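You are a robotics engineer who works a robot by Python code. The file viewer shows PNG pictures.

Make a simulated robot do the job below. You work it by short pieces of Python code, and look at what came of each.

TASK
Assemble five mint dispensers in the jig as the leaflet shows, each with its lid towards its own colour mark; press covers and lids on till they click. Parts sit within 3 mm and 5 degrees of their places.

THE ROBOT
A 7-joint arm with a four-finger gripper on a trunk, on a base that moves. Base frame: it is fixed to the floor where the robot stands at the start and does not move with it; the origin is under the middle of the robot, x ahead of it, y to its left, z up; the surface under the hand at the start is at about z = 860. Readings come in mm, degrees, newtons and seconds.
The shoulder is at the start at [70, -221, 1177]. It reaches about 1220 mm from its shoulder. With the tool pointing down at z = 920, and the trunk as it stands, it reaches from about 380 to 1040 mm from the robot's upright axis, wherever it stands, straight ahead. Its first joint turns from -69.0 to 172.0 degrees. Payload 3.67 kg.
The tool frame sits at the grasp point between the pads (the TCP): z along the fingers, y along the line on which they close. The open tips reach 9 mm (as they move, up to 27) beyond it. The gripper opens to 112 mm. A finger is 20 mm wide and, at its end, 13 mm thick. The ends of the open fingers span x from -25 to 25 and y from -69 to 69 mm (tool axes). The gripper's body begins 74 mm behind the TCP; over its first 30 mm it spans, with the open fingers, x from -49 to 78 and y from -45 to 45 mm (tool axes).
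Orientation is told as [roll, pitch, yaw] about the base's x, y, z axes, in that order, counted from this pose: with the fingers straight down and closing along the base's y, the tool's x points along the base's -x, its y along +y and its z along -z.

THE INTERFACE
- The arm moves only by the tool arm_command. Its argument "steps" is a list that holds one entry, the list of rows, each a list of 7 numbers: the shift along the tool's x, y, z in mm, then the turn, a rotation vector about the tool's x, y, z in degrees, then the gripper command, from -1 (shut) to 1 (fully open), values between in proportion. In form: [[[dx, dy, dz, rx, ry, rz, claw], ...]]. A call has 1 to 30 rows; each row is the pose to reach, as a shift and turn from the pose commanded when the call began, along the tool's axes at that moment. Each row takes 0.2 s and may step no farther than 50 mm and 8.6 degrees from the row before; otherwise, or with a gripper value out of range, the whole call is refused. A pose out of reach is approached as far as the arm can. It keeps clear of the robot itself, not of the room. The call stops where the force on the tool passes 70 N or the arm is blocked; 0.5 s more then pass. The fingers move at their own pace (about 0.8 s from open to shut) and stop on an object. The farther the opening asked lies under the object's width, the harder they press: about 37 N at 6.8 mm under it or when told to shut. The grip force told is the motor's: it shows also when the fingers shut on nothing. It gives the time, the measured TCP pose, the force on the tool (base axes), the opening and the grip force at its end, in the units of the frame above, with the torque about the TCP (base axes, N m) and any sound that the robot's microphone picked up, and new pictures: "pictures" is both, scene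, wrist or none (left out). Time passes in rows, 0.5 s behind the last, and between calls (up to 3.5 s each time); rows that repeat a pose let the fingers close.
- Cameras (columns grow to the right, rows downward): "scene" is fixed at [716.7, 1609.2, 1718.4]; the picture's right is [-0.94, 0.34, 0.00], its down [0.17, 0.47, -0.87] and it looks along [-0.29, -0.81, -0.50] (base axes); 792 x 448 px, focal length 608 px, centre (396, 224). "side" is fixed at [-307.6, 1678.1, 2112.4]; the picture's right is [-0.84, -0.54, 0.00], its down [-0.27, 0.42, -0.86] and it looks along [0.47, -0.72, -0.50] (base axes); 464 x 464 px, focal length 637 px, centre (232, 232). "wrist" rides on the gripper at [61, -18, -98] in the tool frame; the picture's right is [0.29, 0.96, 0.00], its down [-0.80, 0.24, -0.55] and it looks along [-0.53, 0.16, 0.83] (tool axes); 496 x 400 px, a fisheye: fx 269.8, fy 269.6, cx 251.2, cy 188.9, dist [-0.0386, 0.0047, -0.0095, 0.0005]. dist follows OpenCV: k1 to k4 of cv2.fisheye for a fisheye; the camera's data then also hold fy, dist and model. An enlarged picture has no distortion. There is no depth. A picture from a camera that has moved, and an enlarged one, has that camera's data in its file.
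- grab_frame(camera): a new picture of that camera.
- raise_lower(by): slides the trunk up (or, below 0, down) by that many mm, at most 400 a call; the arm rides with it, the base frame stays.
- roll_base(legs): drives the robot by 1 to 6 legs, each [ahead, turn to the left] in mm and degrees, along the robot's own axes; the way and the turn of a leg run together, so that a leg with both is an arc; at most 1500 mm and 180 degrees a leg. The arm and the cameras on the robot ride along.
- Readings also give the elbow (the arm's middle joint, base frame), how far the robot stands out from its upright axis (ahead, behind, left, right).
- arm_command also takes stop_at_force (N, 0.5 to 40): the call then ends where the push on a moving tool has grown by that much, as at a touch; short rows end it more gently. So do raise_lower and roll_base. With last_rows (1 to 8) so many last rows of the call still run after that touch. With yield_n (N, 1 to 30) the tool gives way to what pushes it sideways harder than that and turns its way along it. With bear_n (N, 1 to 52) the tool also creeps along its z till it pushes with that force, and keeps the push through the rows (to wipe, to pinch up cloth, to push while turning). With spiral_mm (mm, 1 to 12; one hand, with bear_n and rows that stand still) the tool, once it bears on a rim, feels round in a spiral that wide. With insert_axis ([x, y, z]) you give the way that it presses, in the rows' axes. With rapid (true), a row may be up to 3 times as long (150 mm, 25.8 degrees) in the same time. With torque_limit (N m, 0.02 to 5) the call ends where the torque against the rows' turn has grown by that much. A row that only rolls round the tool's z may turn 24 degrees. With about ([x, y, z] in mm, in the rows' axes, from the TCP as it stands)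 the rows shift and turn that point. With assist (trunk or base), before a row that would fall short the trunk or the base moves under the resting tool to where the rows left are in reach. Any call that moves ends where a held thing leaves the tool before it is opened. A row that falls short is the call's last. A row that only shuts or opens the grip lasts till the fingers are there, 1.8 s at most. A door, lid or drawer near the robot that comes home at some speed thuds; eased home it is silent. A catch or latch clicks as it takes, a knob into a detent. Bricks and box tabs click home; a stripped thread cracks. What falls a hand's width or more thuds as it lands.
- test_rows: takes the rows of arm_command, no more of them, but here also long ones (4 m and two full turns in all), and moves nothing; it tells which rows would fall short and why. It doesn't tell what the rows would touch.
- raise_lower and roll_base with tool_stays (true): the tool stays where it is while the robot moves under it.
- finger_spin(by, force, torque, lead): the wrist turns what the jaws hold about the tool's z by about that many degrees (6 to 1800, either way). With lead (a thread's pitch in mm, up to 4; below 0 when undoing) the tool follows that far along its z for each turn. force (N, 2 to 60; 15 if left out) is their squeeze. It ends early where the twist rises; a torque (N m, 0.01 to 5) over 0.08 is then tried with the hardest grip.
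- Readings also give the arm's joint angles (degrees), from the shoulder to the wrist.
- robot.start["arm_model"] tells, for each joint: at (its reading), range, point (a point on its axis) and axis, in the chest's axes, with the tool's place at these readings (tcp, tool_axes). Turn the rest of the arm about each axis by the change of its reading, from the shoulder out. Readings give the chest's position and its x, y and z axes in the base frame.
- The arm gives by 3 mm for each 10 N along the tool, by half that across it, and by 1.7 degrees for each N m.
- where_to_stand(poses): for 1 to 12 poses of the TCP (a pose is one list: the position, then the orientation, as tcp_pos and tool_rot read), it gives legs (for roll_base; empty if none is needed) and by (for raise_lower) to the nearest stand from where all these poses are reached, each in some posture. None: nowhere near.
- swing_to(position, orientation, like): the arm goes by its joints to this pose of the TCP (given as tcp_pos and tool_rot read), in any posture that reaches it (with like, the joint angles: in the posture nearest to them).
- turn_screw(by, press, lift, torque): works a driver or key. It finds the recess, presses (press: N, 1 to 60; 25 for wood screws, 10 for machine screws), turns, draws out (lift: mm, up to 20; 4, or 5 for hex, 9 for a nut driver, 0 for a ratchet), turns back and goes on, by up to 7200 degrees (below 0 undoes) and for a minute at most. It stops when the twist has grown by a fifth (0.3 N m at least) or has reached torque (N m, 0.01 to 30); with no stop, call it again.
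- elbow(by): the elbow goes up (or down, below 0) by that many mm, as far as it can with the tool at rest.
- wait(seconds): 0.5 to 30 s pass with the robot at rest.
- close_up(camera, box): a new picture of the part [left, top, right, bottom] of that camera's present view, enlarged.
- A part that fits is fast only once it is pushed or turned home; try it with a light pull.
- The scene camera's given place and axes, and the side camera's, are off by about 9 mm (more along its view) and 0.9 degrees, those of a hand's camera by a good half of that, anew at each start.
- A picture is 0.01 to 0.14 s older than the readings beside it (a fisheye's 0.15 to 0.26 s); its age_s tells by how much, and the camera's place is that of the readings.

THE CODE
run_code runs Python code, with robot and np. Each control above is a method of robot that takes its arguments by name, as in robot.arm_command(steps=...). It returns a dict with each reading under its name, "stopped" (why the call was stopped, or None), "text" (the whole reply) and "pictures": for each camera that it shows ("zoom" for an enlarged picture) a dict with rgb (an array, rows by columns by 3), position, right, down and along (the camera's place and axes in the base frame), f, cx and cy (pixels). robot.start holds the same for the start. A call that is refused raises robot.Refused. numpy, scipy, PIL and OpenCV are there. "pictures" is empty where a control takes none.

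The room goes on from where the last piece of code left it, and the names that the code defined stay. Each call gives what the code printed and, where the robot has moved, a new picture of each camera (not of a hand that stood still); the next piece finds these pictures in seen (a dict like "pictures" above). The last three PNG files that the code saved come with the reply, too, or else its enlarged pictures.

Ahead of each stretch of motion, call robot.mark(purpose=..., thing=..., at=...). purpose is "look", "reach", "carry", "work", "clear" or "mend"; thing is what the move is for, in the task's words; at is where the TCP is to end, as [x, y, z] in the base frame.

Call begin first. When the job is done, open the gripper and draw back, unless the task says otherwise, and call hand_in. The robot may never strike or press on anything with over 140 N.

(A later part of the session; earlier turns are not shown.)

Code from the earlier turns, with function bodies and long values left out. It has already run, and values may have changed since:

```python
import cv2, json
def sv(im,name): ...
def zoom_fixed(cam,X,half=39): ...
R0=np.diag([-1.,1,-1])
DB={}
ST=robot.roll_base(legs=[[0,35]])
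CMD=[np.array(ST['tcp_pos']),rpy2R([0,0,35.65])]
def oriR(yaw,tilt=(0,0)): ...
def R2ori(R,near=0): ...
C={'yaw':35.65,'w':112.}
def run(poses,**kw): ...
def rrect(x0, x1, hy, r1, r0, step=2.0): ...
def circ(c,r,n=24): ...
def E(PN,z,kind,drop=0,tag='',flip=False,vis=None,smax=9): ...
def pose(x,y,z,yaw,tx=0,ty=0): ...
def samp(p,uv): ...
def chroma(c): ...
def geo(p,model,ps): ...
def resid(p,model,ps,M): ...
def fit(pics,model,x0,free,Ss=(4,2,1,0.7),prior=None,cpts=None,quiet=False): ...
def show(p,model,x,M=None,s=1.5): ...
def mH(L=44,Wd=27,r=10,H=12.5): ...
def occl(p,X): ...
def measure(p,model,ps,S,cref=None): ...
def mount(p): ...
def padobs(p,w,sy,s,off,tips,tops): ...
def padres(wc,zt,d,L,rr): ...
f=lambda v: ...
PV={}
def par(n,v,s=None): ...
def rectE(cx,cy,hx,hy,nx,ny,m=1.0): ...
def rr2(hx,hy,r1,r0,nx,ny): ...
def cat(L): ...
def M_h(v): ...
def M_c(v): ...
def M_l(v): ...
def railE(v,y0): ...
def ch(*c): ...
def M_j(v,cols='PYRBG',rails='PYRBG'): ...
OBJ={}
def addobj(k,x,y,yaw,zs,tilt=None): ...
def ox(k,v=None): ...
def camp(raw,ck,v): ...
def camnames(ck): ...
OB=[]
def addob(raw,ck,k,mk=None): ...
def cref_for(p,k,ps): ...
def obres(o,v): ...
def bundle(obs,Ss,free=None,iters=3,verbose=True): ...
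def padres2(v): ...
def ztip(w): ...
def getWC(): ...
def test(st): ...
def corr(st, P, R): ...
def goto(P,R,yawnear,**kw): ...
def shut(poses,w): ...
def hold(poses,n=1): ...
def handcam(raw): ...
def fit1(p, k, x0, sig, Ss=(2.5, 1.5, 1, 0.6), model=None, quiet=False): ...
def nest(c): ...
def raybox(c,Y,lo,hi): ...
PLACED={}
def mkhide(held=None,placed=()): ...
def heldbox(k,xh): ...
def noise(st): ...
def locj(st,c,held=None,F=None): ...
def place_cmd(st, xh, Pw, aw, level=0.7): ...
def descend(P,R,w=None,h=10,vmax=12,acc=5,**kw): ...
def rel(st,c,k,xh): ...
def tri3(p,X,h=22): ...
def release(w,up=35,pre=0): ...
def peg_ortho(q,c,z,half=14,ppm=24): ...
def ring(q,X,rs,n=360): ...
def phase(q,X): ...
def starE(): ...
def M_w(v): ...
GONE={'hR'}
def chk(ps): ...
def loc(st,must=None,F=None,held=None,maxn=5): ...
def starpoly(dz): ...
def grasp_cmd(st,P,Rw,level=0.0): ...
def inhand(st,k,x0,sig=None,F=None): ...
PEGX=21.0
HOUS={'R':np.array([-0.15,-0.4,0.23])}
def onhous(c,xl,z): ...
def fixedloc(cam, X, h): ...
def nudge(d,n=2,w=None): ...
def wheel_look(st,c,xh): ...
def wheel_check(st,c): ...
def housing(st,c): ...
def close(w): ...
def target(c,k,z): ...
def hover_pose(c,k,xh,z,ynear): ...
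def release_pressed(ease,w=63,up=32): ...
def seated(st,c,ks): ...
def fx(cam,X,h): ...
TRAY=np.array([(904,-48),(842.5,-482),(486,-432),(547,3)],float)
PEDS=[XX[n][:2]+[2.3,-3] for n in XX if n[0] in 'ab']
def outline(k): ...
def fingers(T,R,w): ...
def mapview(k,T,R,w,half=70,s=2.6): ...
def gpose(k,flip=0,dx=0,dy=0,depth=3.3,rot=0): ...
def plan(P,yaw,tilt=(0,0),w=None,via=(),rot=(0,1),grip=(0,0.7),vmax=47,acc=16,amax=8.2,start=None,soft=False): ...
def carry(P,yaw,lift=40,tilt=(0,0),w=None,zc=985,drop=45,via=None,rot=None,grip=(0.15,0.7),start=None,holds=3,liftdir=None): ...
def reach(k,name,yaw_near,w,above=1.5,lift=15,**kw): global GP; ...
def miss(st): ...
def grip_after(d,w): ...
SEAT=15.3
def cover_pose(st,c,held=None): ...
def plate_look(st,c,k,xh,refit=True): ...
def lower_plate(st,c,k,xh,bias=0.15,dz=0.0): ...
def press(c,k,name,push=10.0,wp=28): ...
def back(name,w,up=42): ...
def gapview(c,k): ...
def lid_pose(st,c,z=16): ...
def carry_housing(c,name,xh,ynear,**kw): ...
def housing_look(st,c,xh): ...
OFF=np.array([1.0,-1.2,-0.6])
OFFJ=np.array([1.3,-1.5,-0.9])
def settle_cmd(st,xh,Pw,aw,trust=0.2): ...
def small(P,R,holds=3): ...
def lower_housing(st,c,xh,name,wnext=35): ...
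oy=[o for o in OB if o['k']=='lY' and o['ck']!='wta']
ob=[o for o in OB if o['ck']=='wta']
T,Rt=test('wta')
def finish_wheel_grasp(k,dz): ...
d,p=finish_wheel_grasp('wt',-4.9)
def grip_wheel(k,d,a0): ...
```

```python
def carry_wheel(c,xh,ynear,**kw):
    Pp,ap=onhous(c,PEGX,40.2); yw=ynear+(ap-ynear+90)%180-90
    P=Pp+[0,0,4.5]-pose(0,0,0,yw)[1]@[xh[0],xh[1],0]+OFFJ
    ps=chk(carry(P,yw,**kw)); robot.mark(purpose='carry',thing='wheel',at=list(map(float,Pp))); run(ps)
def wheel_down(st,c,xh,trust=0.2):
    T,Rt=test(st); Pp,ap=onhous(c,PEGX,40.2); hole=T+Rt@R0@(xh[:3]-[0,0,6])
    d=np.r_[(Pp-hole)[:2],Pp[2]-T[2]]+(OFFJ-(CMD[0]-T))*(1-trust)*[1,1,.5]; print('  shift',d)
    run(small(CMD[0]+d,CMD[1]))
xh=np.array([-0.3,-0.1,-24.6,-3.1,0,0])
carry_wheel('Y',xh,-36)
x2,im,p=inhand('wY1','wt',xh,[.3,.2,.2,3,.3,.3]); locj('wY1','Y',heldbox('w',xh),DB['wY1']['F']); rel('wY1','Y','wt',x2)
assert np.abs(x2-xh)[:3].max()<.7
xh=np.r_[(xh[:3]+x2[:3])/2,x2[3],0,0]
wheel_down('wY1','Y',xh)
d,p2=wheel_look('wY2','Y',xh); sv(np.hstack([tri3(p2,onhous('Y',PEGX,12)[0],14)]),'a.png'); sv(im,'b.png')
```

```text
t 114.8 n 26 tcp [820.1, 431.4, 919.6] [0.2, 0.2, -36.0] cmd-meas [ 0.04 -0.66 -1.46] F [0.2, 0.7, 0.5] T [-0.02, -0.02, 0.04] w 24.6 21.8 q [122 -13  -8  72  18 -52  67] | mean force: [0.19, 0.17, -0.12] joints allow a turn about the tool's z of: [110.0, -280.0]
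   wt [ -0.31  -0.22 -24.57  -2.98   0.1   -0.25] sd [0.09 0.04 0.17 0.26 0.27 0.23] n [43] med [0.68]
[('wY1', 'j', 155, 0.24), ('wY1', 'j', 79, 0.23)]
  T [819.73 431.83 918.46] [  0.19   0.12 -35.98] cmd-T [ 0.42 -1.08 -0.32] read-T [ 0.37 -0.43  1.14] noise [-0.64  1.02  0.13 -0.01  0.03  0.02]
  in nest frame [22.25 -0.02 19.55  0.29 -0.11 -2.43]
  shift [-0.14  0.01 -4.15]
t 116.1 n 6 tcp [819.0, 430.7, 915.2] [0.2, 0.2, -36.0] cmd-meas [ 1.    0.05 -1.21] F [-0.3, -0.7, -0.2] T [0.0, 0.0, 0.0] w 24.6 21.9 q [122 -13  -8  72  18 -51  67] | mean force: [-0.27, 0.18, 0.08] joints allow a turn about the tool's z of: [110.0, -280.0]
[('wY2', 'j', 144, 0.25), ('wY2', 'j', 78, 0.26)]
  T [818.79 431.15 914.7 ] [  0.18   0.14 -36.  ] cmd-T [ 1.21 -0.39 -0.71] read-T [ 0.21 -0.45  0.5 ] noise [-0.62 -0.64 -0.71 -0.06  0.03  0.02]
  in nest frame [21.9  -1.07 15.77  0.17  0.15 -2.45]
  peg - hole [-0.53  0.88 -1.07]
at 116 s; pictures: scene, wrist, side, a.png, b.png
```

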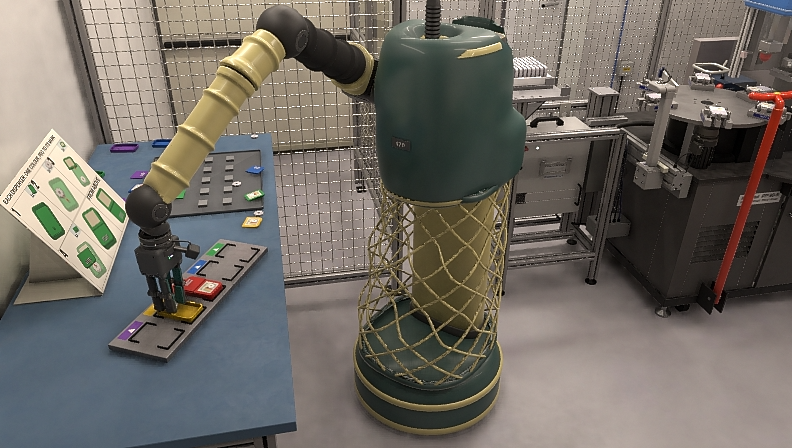

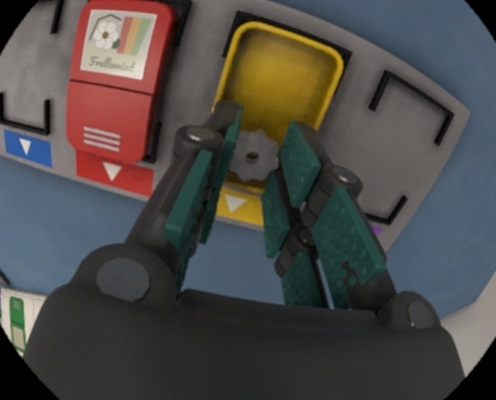

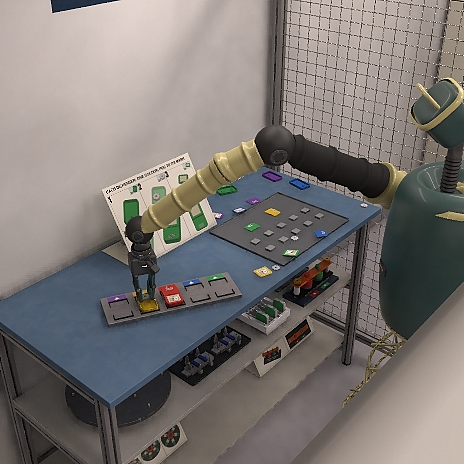

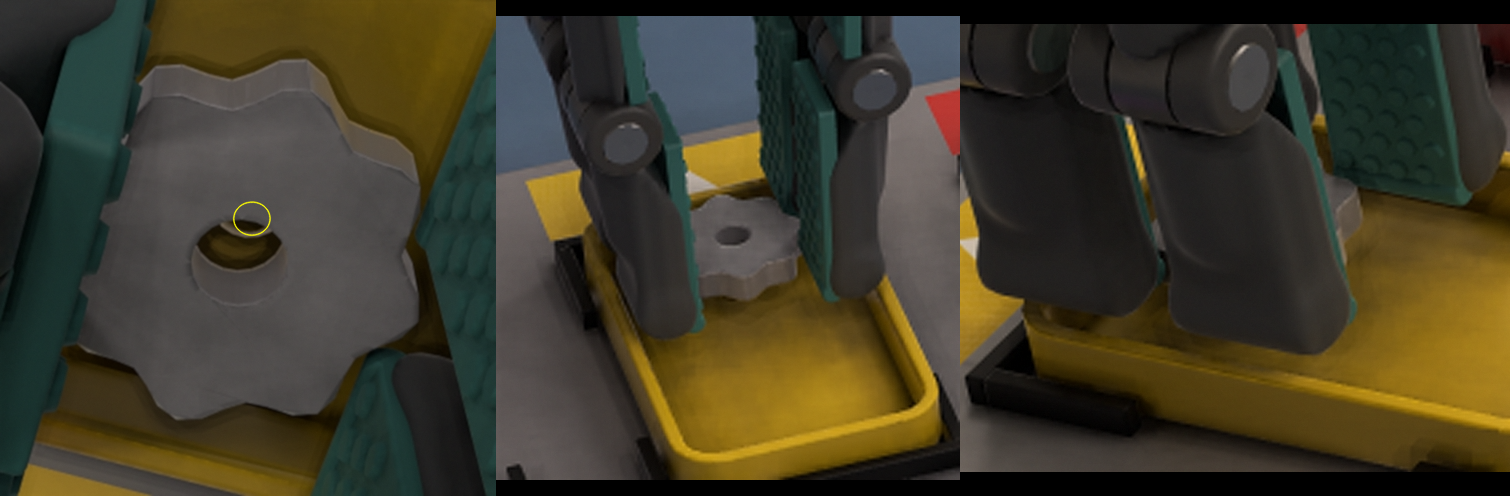

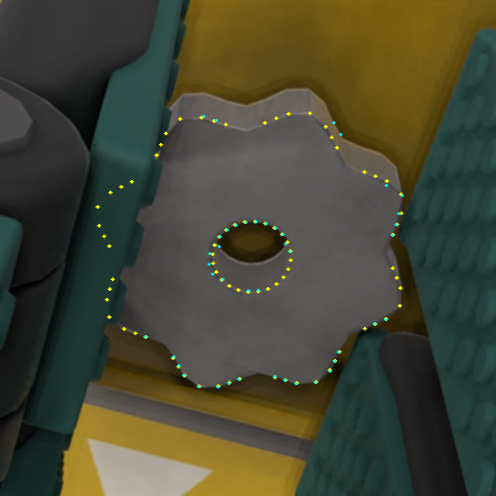

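```python
def drop_wheel(st,c,wn=34):
    robot.mark(purpose='clear',thing='wheel',at=list(map(float,CMD[0]-OFF+[0,0,32])))
    P,R,yw=CMD[0].copy(),CMD[1],C['yaw']; ps=[(P,R,30,yw)]
    run(hold(ps+plan(P+[0,0,32],yw,(0,0),wn,start=ps[0],vmax=20,acc=8,soft=True,grip=(.3,.8)),1))
    p=wheel_check(st,c); h,q=housing(st,c); sv(tri3(p,onhous(c,PEGX,12)[0],14),'a.png'); return h
run(nudge([d[0],d[1],-0.3]))
d,p2=wheel_look('wY3','Y',xh); sv(p2['rgb'],'b.png')
if np.hypot(*d[:2])<0.75: HOUS['Y']=drop_wheel('wY4','Y',58)
```

```text
t 117.0 n 4 tcp [817.9, 432.0, 915.2] [0.2, 0.2, -35.9] cmd-meas [ 2.2  -0.22 -1.51] F [-0.4, 0.2, 1.2] T [-0.05, -0.03, 0.0] w 24.6 21.3 q [122 -13  -8  72  18 -51  67] | mean force: [0.43, -0.39, 0.33] joints allow a turn about the tool's z of: [110.0, -280.0]
[('wY3', 'j', 143, 0.28), ('wY3', 'j', 78, 0.24)]
  T [819.2  432.   914.62] [  0.22   0.2  -35.96] cmd-T [ 0.9  -0.22 -0.92] read-T [-1.3   0.    0.58] noise [ 0.71  0.56 -0.74 -0.07 -0.   -0.01]
  in nest frame [21.7  -0.12 15.69  0.21  0.21 -2.41]
  peg - hole [-0.32 -0.07 -0.99]
t 119.0 n 7 tcp [819.2, 432.5, 947.5] [0.2, 0.2, -35.9] cmd-meas [ 0.9  -0.72 -1.81] F [0.7, -0.3, 0.5] T [0.0, 0.0, -0.02] w 57.8 0.1 q [124 -13  -8  72  18 -53  67] | joints allow a turn about the tool's z of: [70.0, -280.0]
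[('wY4', 'j', 190, 0.22), ('wY4', 'j', 87, 0.13)]
  T [819.24 432.44 945.72] [  0.11   0.15 -35.99] cmd-T [ 0.86 -0.66 -0.03] read-T [-0.04  0.06  1.78] noise [-0.81 -0.08 -0.56 -0.03  0.04  0.03]
   w1 [817.85 433.47 883.47   6.19  -0.07   0.4 ] sd [0.16 0.06 0.44 0.27 0.69 0.64] n [80] med [0.39]
  wheel in nest [20.13  0.32  9.12]
   hY [801.27 445.63 887.04 -36.6   -0.22  -0.1 ] sd [0.04 0.05 0.15 0.09 0.23 0.25] n [96] med [0.15]
  housing Y [-0.43  0.22 -0.06] top 12.693675577947147
at 119 s; pictures: scene, wrist, side, b.png, a.png
```

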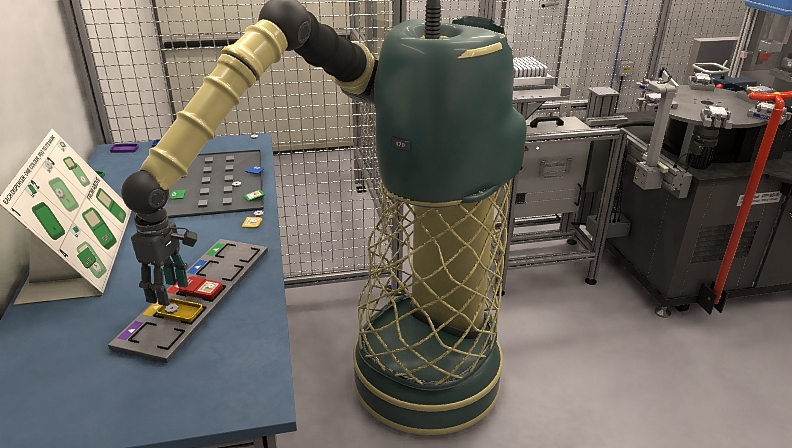

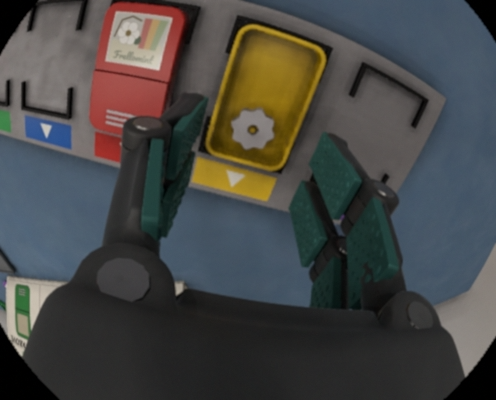

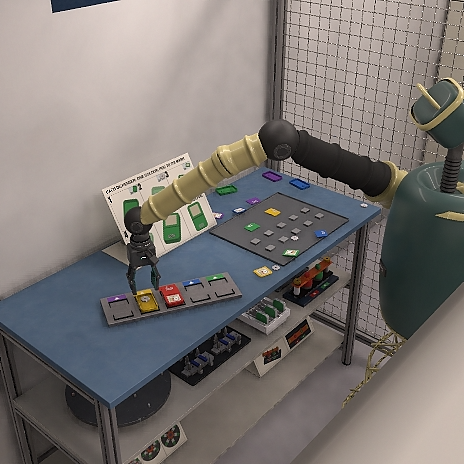

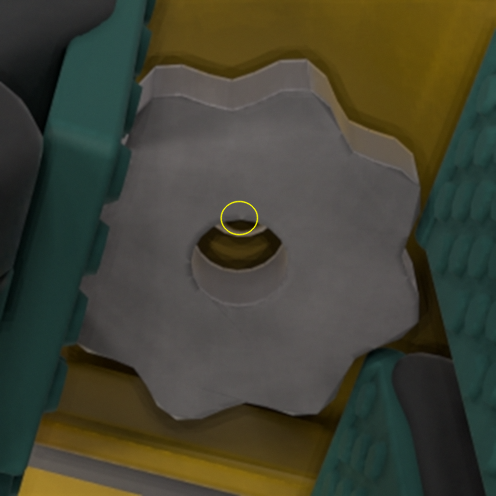

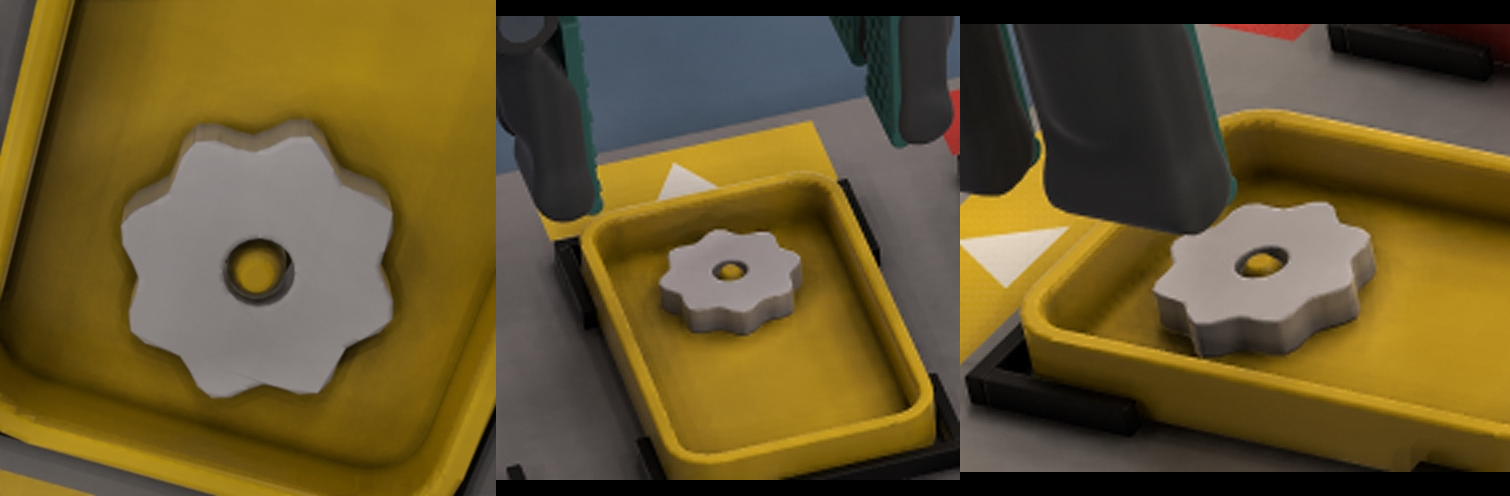

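```python
def dens(P,step=.5):
    P=np.r_[P,P[:1]]; return np.vstack([np.linspace(a,b,max(2,int(np.linalg.norm(b-a)/step))) for a,b in zip(P[:-1],P[1:])])
Rp=pose(0,0,0,-8.15)[1][:2,:2]
def obstacles(skip):
    O=[(o,dens(outline(o))) for o in OBJ if o not in GONE and o!='j' and o!=skip]
    tin=TRAY-np.array([(3,4),(4,-3),(-3,-4),(-4,3)])
    O+=[('rim',dens(np.c_[T_,np.full(4,868.)])) for T_ in(TRAY,tin)]
    O+=[('post',dens(np.c_[p_+np.array([(15,15),(15,-15),(-15,-15),(-15,15)])@Rp.T,np.full(4,872.)])) for p_ in PEDS]
    return O
def clearance(k,T,R,w,own=True,O=None):
    out={}
    for nm,P in (O or obstacles(k))+([(k,dens(outline(k)))] if own else []):
        Y=(P-T)@R; Y=Y[Y[:,2]<ztip(w)+1.2]
        if not len(Y): continue
        dx=np.abs(np.abs(Y[:,0])-15)-10; dy=np.abs(np.abs(Y[:,1])-w/2-6.3)-6.3
        d=np.where((dx<0)&(dy<0),np.maximum(dx,dy),np.hypot(np.maximum(dx,0),np.maximum(dy,0))).min()
        if d<12: out[nm]=round(float(min(d,out.get(nm,99))),1)
    return out
O=obstacles('cY')
for dx in(0,2,4,6):
    for w,dy in((57,0),(58,.5),(60,1.8),(60,-1.8)):
        print(dx,w,dy,clearance('cY',*gpose('cY',dx=dx,dy=dy),w,O=O),end=' | ')
    print()
sv(np.hstack([mapview('cY',*gpose('cY',dx=4,dy=-1.8),60,half=60,s=5)]),'a.png')
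```

```text
0 57 0 {'w4': -0.9, 'cY': 1.5} | 0 58 0.5 {'w4': -1.9, 'cY': 1.5} | 0 60 1.8 {'w4': -4.2, 'cY': 1.2} | 0 60 -1.8 {'w4': -0.6, 'cY': 1.2} | 
2 57 0 {'w4': -0.9, 'cY': 1.5} | 2 58 0.5 {'w4': -1.9, 'cY': 1.5} | 2 60 1.8 {'w4': -3.5, 'cY': 1.2} | 2 60 -1.8 {'w4': -0.6, 'cY': 1.2} | 
4 57 0 {'w4': -0.7, 'cY': 1.5} | 4 58 0.5 {'w4': -1.5, 'cY': 1.5} | 4 60 1.8 {'w4': -2.4, 'cY': 1.2} | 4 60 -1.8 {'w4': -0.5, 'cY': 1.2} | 
6 57 0 {'w4': -1.5, 'cY': 1.5} | 6 58 0.5 {'w4': -2.0, 'cY': 1.5} | 6 60 1.8 {'w4': -3.2, 'cY': 1.2} | 6 60 -1.8 {'w4': -1.4, 'cY': 1.2} |
at 119 s; pictures: a.png
```

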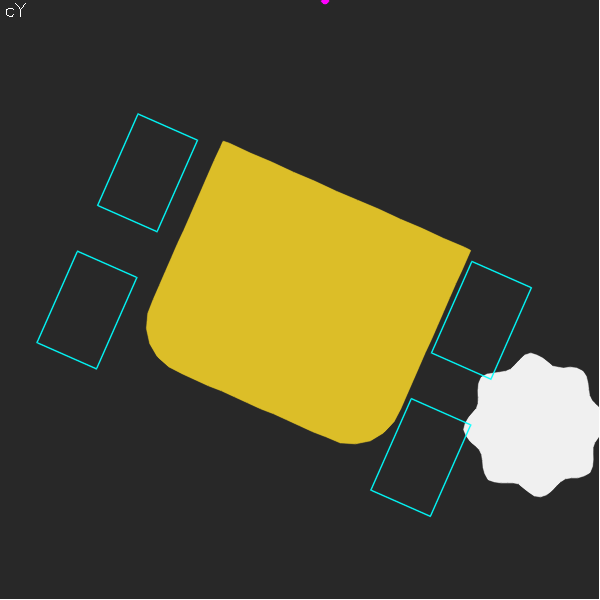

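```python
OFF=np.array([1.0,-1.0,-0.5])
reach('cY','yellow cover',-24,60,above=6,depth=3.0,dx=-4,dy=1.7); print(GP)
d,p=miss('cYa'); T,Rt=test('cYa'); print(clearance('cY',T-[0,0,6],Rt,ST['grip_width'])); sv(tri3(p,ox('cY')[:3]+[-8,-15,5],16),'a.png')
```

```text
grasp [587.77  75.35 886.79] -23.830978729706572 [0. 0.]
t 122.7 n 18 tcp [588.8, 75.2, 895.2] [0.0, 0.0, -24.1] cmd-meas [-0.03 -0.85 -2.91] F [-0.3, 0.8, 0.0] T [0.01, -0.01, -0.01] w 60.0 0.0 q [145   2  -7 134  12 -11  40] | mean force: [0.03, -0.04, 0.4] joints allow a turn about the tool's z of: [120.0, -290.0]
('cY', 1, {'dx': -4, 'dy': 1.7, 'depth': 3.0, 'rot': 0})
[('cYa', 'cY', 102, 0.38), ('cYa', 'cG', 101, 0.69)]
  T [588.43  76.07 893.8 ] [  0.06  -0.08 -24.06] cmd-T [ 0.34 -1.72 -1.51] read-T [ 0.37 -0.87  1.4 ] noise [-0.08  0.07  0.39 -0.02 -0.01 -0.1 ] sd [0.15 0.13 0.13]
  miss (hand axes) [-0.31 -0.93 -7.01] rot [-0.06  0.08  0.18]
   cY [590.64  72.19 864.27 155.94  -0.31   0.23] sd [0.1  0.04 0.22 0.16 0.32 0.32] n [102] med [0.37]
  free fit - map [-0.09  0.03  0.19 -0.18 -0.31  0.23]
{'w4': 0.1, 'cY': 0.3}
at 123 s; pictures: scene, wrist, side, a.png
```

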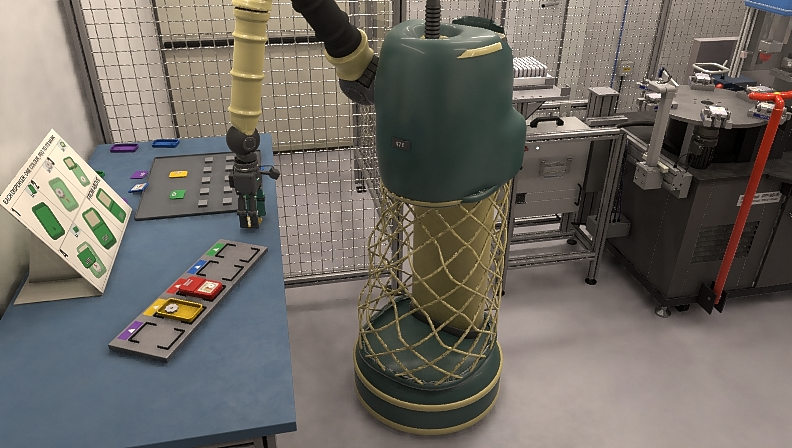

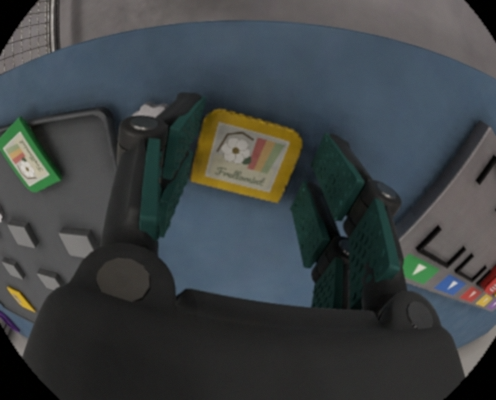

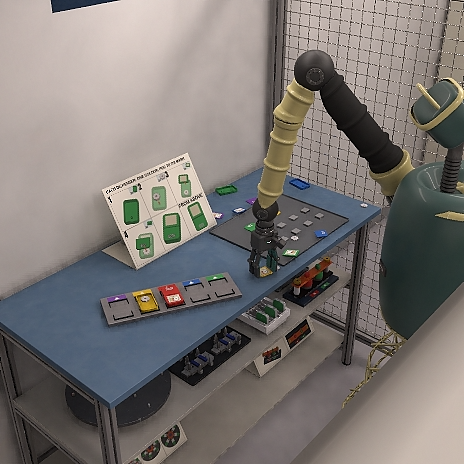

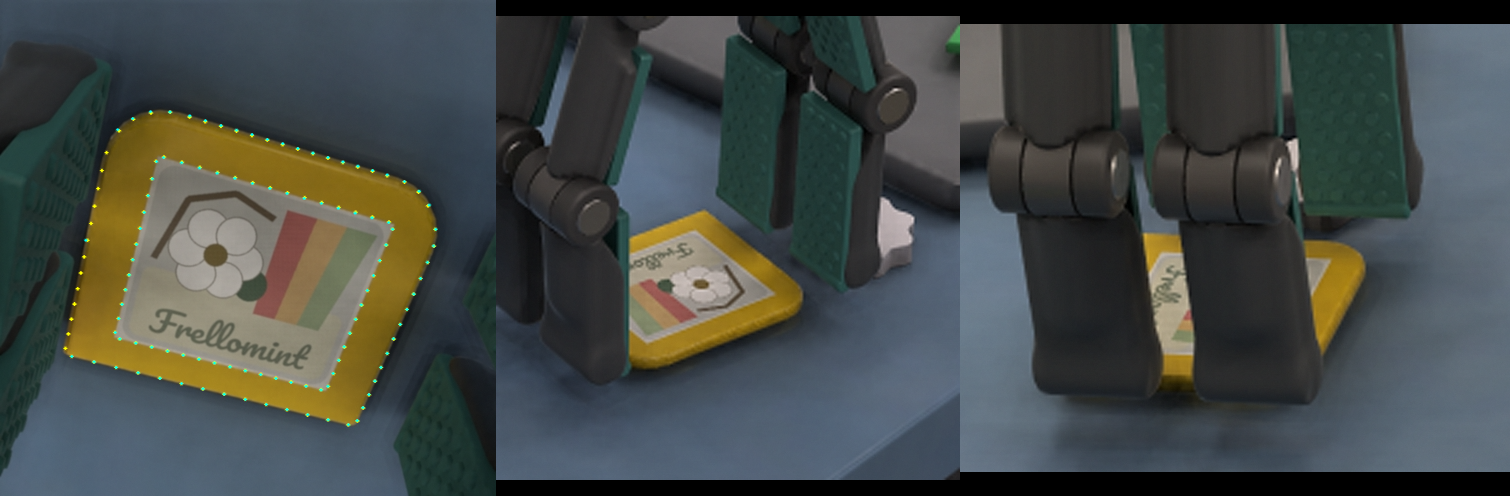

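```python
P=CMD[0]+np.r_[.6*d[:2],-6.6]; R,yw=CMD[1],C['yaw']
run([(P+[0,0,z],R,60,yw) for z in(5,3,1,0,0,0,0)])
d,p=miss('cYb')
def grip_plate(k,d,x0,w=48):
    run(grip_after(d,w)); GONE.add(k)
    x,im,p=inhand(k+'c',k,x0); p2=dict(p); p2['rgb']=im; sv(tri3(p2,ox(k)[:3]+[0,0,5],15),'a.png'); return x
if abs(d[2])<1.3 and abs(ST['force'][2])<2.5: xh=grip_plate('cY',[0,0,d[2]*(abs(d[2])>.7)],[4,0,-22.7,180,0,0])
```

```text
t 124.2 n 7 tcp [586.6, 75.3, 887.7] [0.0, 0.0, -24.1] cmd-meas [ 1.77 -1.39 -2.01] F [0.1, 1.2, 0.4] T [0.02, -0.01, -0.01] w 60.0 0.0 q [144   2  -7 134  12 -10  40] | mean force: [0.13, 0.27, -0.09] joints allow a turn about the tool's z of: [130.0, -290.0]
[('cYb', 'cY', 114, 0.58), ('cYb', 'cG', 95, 0.55)]
  T [587.69  75.29 886.35] [  0.08  -0.16 -24.11] cmd-T [ 0.68 -1.38 -0.66] read-T [-1.09  0.01  1.35] noise [ 0.25  0.05 -0.94 -0.06  0.02 -0.03] sd [0.14 0.11 0.12]
  miss (hand axes) [0.05 0.08 0.44] rot [-0.08  0.16  0.18]
   cY [590.53  72.21 864.52 155.83  -0.36   0.51] sd [0.08 0.05 0.18 0.16 0.31 0.29] n [114] med [0.48]
  free fit - map [-0.2   0.05  0.44 -0.24 -0.36  0.51]
t 125.1 n 1 tcp [586.2, 75.3, 887.6] [0.1, -0.1, -24.1] cmd-meas [ 2.17 -1.39 -1.91] F [-0.7, -0.2, 0.9] T [0.03, 0.0, 0.03] w 54.1 28.8 q [144   2  -7 134  12 -10  40] | mean force: [0.15, -0.11, 0.62] joints allow a turn about the tool's z of: [130.0, -290.0]
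   cY [  4.    -0.07 -21.96 180.3   -0.62   0.45] sd [0.1  0.05 0.22 0.2  0.4  0.27] n [89] med [0.31]
at 125 s; pictures: scene, wrist, side, a.png
```

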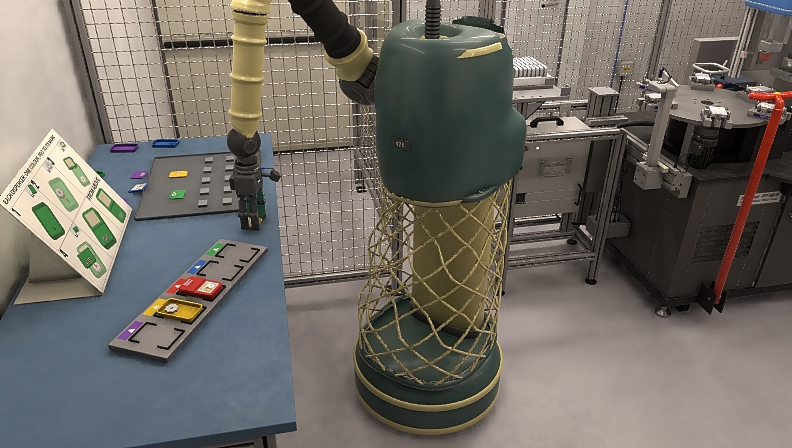

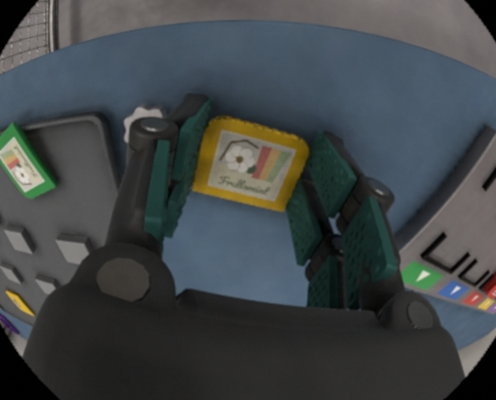

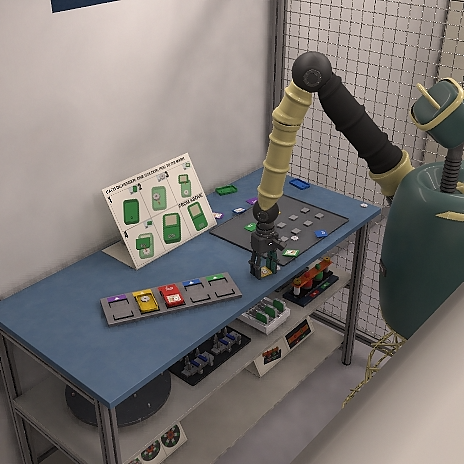

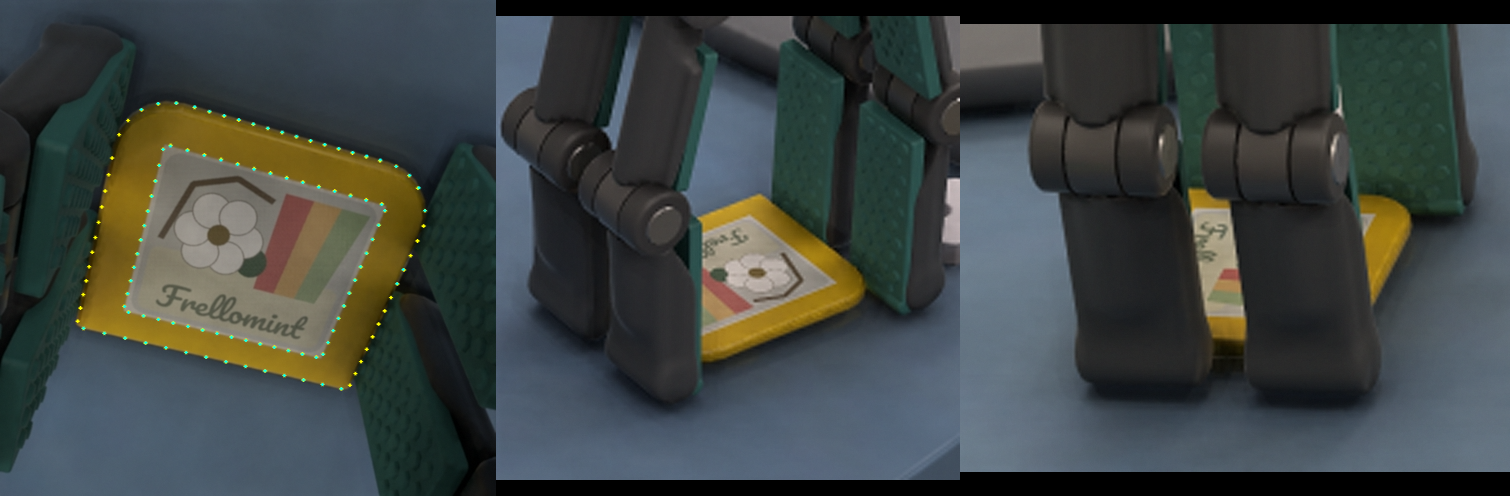

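```python
def carry_plate(c,k,name,xh,ynear,**kw):
    P,a=target(c,k,SEAT+6.8); Hd=pose(0,0,0,a)[1]@pose(*xh)[1].T; yw,tl=R2ori(Hd@R0,ynear)
    if np.linalg.norm(tl)<1.2: tl=np.zeros(2)
    P=P-oriR(yw,tl)@R0@xh[:3]+OFFJ
    ps=chk(carry(P,yw,tilt=tl,**kw)); robot.mark(purpose='carry',thing=name,at=list(map(float,P-OFFJ-[0,0,5.5]))); run(ps)
def seat_plate(tag,c,k,xh):
    st=tag+'1'; x2,p2=plate_look(st,c,k,xh,k[0]=='c'); 
    if k[0]=='c': assert np.abs(x2-xh)[:3].max()<1.2; xh=(xh+x2)/2
    Pt,a=target(c,k,SEAT); T,Rt=test(st); tr=np.linalg.norm((CMD[0]-T-OFFJ)[:2]); P,R=place_cmd(st,xh,Pt,a,0); sh=np.linalg.norm((P-CMD[0])[:2])
    if tr>0.8 or sh>1.0:
        P,R=settle_cmd(st,xh,Pt+[0,0,4.6],a,trust=.4); run(small(P,R)); st=tag+'2'; x2,p2=plate_look(st,c,k,xh,False)
    run(lower_plate(st,c,k,xh,bias=.15 if k[0]=='l' else 0))
    st=tag+'3'; x2,p2=plate_look(st,c,k,xh,False); sv(tri3(p2,target(c,k,16)[0],14),'a.png')
    e=rel(st,c,k,xh); return xh,e
HOUS['Y']=np.array([-0.3,0.22,-0.06]); OFFJ=np.array([1.15,-1.15,-0.7])
carry_plate('Y','cY','yellow cover',xh,-36)
xh,e=seat_plate('cY','Y','cY',xh)
```

```text
t 129.1 n 19 tcp [782.8, 461.3, 919.5] [-0.3, 0.1, -36.9] cmd-meas [-0.38 -1.86 -1.8 ] F [-0.2, 0.0, -0.1] T [0.01, -0.01, -0.02] w 54.1 28.8 q [123 -14  -2  73  12 -50  75] | mean force: [-0.1, -0.2, -0.37] joints allow a turn about the tool's z of: [60.0, -290.0]
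   cY [  4.17  -0.01 -22.11 180.35  -0.57   0.59] sd [0.09 0.04 0.18 0.15 0.31 0.21] n [64] med [0.09]
[('cY1', 'j', 163, 0.23), ('cY1', 'j', 59, 0.12)]
  T [781.37 461.15 918.05] [ -0.23  -0.02 -36.97] cmd-T [ 1.06 -1.72 -0.35] read-T [1.43 0.15 1.45] noise [ 0.    0.09 -0.6  -0.02  0.01  0.06]
  in nest frame [-21.49   0.72  21.61   0.79  -0.57 179.91]
  part - seat [-0.09  0.48  6.31] yaw -0.02759032521817062
  shift [-0.13 -0.47 -6.38]
t 130.6 n 7 tcp [781.4, 461.2, 914.0] [-0.3, 0.0, -36.9] cmd-meas [ 0.89 -2.23 -2.68] F [0.5, -1.1, 2.7] T [-0.04, -0.04, 0.0] w 54.1 29.5 q [123 -14  -2  73  12 -50  75] | mean force: [0.0, -0.23, 2.35] joints allow a turn about the tool's z of: [60.0, -290.0]
   cY [  4.19  -0.   -22.12 180.35  -0.58   0.53] sd [0.09 0.04 0.18 0.15 0.32 0.22] n [63] med [0.07]
[('cY3', 'j', 154, 0.21), ('cY3', 'j', 57, 0.15)]
  T [781.31 460.43 912.69] [ -0.19  -0.12 -36.96] cmd-T [ 0.98 -1.46 -1.37] read-T [0.09 0.77 1.31] noise [-0.62  0.11  0.22 -0.    0.01  0.01]
  in nest frame [-21.15   0.09  16.32   0.79  -0.41 179.9 ]
  part - seat [ 0.25 -0.15  1.02] yaw -0.04179267392558472
  in nest frame [-21.15   0.09  16.32   0.79  -0.41 179.9 ]
at 131 s; pictures: scene, wrist, side, a.png
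```

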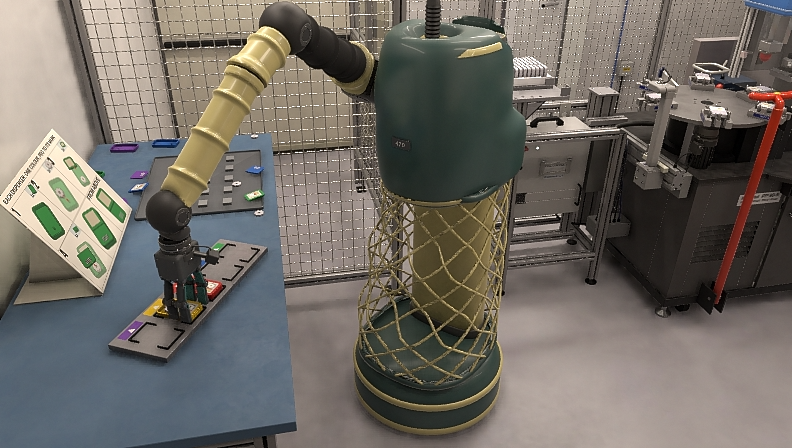

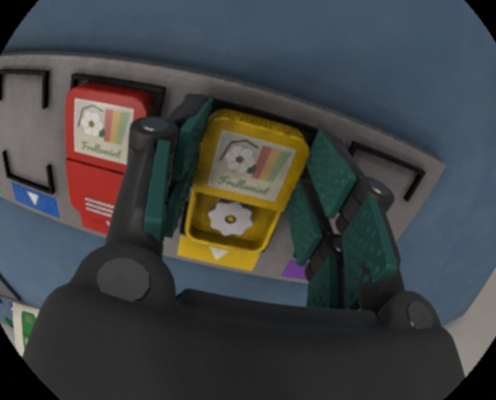

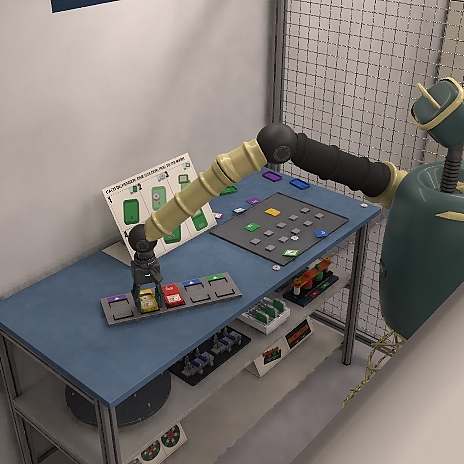

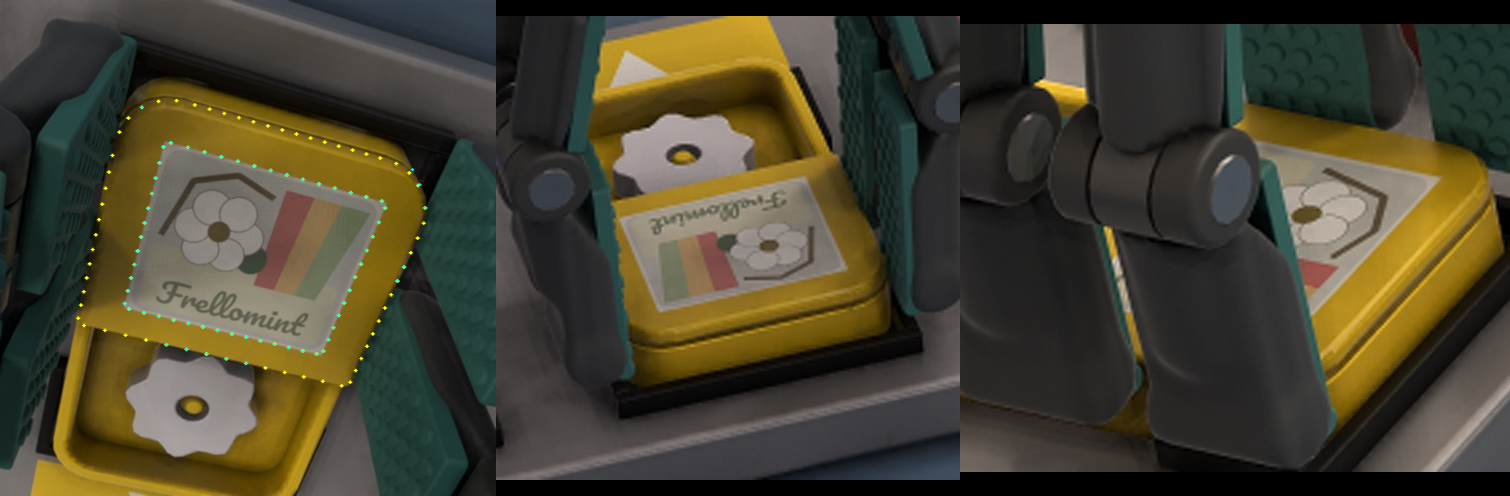

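```python
def gapview(c,k):
    Rj=pose(0,0,0,nest(c)[1])[1]; X=target(c,k,14)[0]; a=zoom_fixed('side',X,12); b=zoom_fixed('scene',target(c,'l',14)[0]+Rj@[-18,15,0],12)
    return np.hstack([cv2.resize(a['rgb'][8:-8],None,fx=1.25,fy=1.25,interpolation=cv2.INTER_CUBIC),cv2.resize(b['rgb'],None,fx=1.25,fy=1.25,interpolation=cv2.INTER_CUBIC)])
def press_check(tag,c,k,name,wn,push=9.5):
    press(c,k,name,push=push); heard='snap' in ST['text']
    locj(tag+'4',c); print('  tcp above jig',test(tag+'4')[0][2]-nest(c)[0][2])
    if heard:
        back(name,wn); PLACED[c]=17; locj(tag+'5',c); HOUS[c],im=cover_pose(tag+'5',c)
    sv(gapview(c,k),'a.png'); return heard
print(press_check('cY','Y','cY','yellow cover',62))
```

```text
t 134.1 n 14 tcp [784.4, 458.1, 917.6] [-0.2, -0.2, -37.0] cmd-meas [  1.03  -0.97 -10.51] F [-0.2, -2.2, 18.4] T [-0.23, 0.04, -0.03] w 28.2 0.1 q [123 -13  -3  73  12 -50  75] | mean force: [0.12, -2.05, 18.05] joints allow a turn about the tool's z of: [70.0, -290.0] heard: snap
[('cY4', 'j', 162, 0.27), ('cY4', 'j', 59, 0.31)]
  T [783.78 458.46 917.29] [ -0.08  -0.24 -37.01] cmd-T [  1.66  -1.34 -10.19] read-T [ 0.62 -0.36  0.31] noise [-1.02  0.16 -1.15 -0.06  0.05  0.08]
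  tcp above jig 42.943369740734965
t 135.6 n 6 tcp [783.7, 459.2, 950.7] [-0.2, -0.2, -37.0] cmd-meas [ 1.73 -2.07 -1.61] F [0.5, 0.1, -0.5] T [-0.01, 0.04, 0.04] w 61.7 0.1 q [125 -13  -3  73  12 -52  75] | joints allow a turn about the tool's z of: [60.0, -290.0]
[('cY5', 'j', 219, 0.22), ('cY5', 'j', 77, 0.12)]
  T [783.18 458.9  949.52] [ -0.14  -0.19 -37.07] cmd-T [ 2.26 -1.77 -0.43] read-T [0.52 0.3  1.18] noise [-0.86  1.5  -0.84  0.02  0.04  0.08]
   cY [784.26 457.77 889.66 143.32  -0.01   0.  ] sd [0.06 0.04 0.16 0.12 0.18 0.18] n [52] med [0.02]
  housing by cover [-0.23 -0.21 -0.15]
True
at 136 s; pictures: scene, wrist, side, a.png
```

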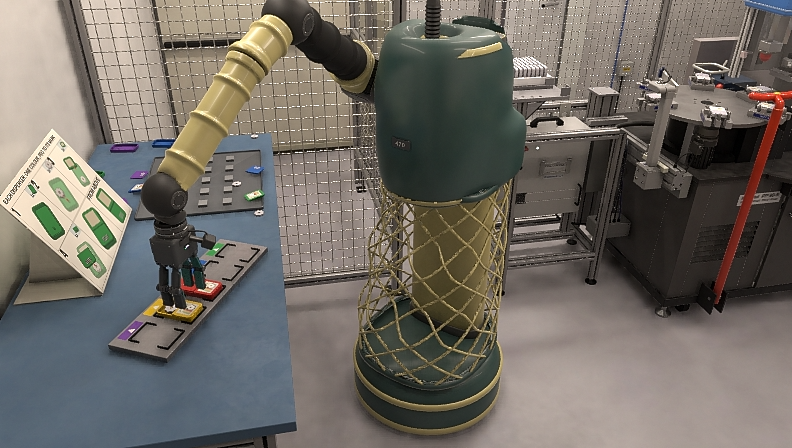

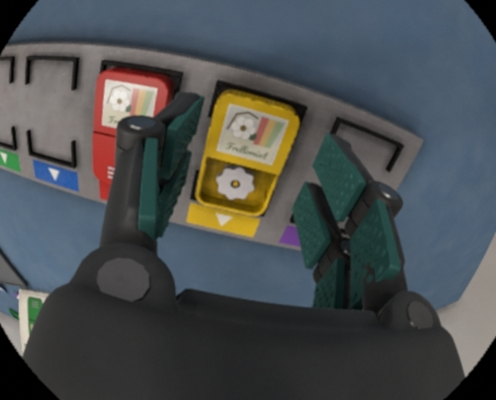

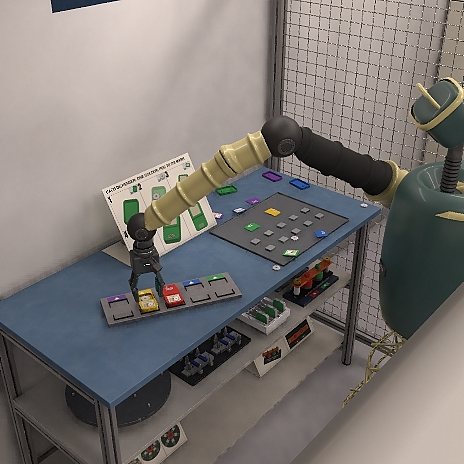

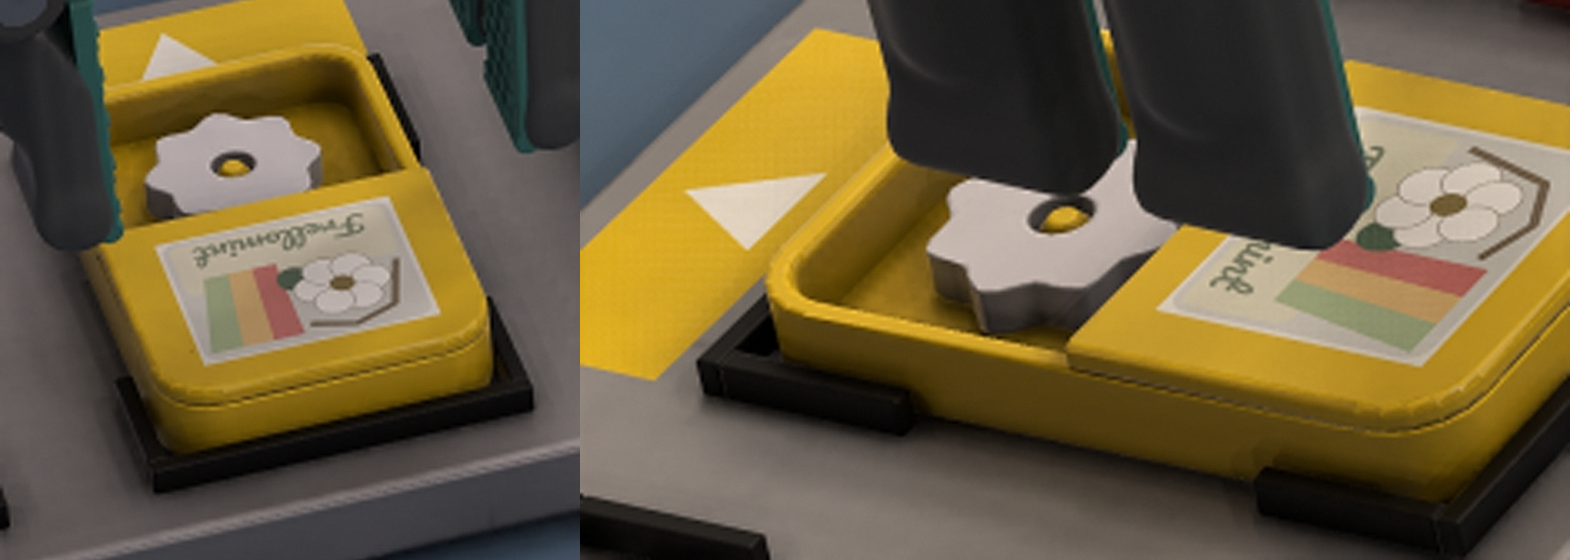

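```python
def fetch_plate(k,name,ynear,w=62,above=3.0,**kw):
    reach(k,name,ynear,w,above=above,**kw); d,p=miss(k+'a'); kk,flip,g=GP; Tg,Rg=gpose(kk,flip,**g)
    up=-Rg[:,2]; dd=(d+(Tg+OFF-CMD[0]))/2
    run(small(CMD[0]+dd,CMD[1],holds=2)); d,p=miss(k+'b'); dz=d@up
    if abs(dz)>1.6 or np.linalg.norm(d)>3 or abs(ST['force'][2])>3: sv(tri3(p,ox(k)[:3],15),'a.png'); print('not gripping'); return None
    return grip_plate(k,up*dz*(abs(dz)>.7),[-g['dx'],0,-22.7,180*flip,0,0])
print(clearance('lY',*gpose('lY',dx=4.8),62))
xh=fetch_plate('lY','yellow lid',-99,dx=4.8)
```

```text
{'lY': 4.0}
grasp [ 770.49 -321.2   890.63] -99.39368268455738 [0. 0.]
t 140.7 n 25 tcp [770.3, -320.2, 893.8] [-0.1, -0.3, -99.4] cmd-meas [ 1.19 -2.   -0.67] F [0.5, 0.3, -0.5] T [0.0, 0.02, 0.01] w 61.7 0.0 q [147  29 -46 113  15 -25  69] | mean force: [-0.08, 0.05, -0.09] joints allow a turn about the tool's z of: [140.0, -290.0]
[('lYa', 'lY', 110, 0.25), ('lYa', 'cB', 114, 0.29)]
  T [ 770.71 -322.33  892.4 ] [  0.18  -0.32 -99.44] cmd-T [0.78 0.13 0.73] read-T [-0.41  2.13  1.4 ] noise [ 0.64 -1.82  0.2  -0.02 -0.04  0.14] sd [0.13 0.15 0.1 ]
  miss (hand axes) [-1.09 -0.4  -1.77] rot [-0.18  0.32  0.09]
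   lY [ 771.24 -316.32  868.21  -99.23    0.21   -0.12] sd [0.05 0.08 0.18 0.17 0.34 0.38] n [110] med [0.19]
  free fit - map [-0.03  0.14  0.28  0.13  0.21 -0.12]
t 141.8 n 5 tcp [770.1, -319.5, 891.0] [-0.1, -0.3, -99.4] cmd-meas [ 1.28 -2.13 -0.25] F [0.3, 0.2, 0.8] T [0.01, 0.02, -0.02] w 61.7 0.0 q [147  29 -46 113  15 -25  69] | mean force: [-0.04, 0.25, 0.54] joints allow a turn about the tool's z of: [140.0, -290.0]
[('lYb', 'lY', 110, 0.23), ('lYb', 'cB', 114, 0.3)]
  T [ 770.28 -321.16  891.23] [  0.14  -0.24 -99.44] cmd-T [ 1.11 -0.47 -0.48] read-T [-0.18  1.66 -0.23] noise [-0.05 -0.98 -0.08 -0.01 -0.03  0.13] sd [0.13 0.14 0.1 ]
  miss (hand axes) [-0.    0.22 -0.6 ] rot [-0.14  0.24  0.11]
   lY [ 771.25 -316.31  868.23  -99.24    0.27   -0.09] sd [0.05 0.08 0.18 0.17 0.33 0.37] n [110] med [0.22]
  free fit - map [-0.03  0.15  0.3   0.09  0.27 -0.09]
t 142.6 n 1 tcp [770.4, -320.0, 891.2] [-0.1, -0.2, -99.4] cmd-meas [ 0.98 -1.63 -0.45] F [0.0, -0.3, 1.0] T [0.0, -0.02, -0.01] w 54.1 29.2 q [147  29 -46 113  15 -25  69] | mean force: [0.47, 0.04, 0.26] joints allow a turn about the tool's z of: [140.0, -290.0]
   lY [ -5.28  -0.1  -22.95  -0.07  -0.56   0.71] sd [0.14 0.1  0.35 0.24 0.47 0.51] n [85] med [0.17]
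at 143 s; pictures: scene, wrist, side, a.png
```

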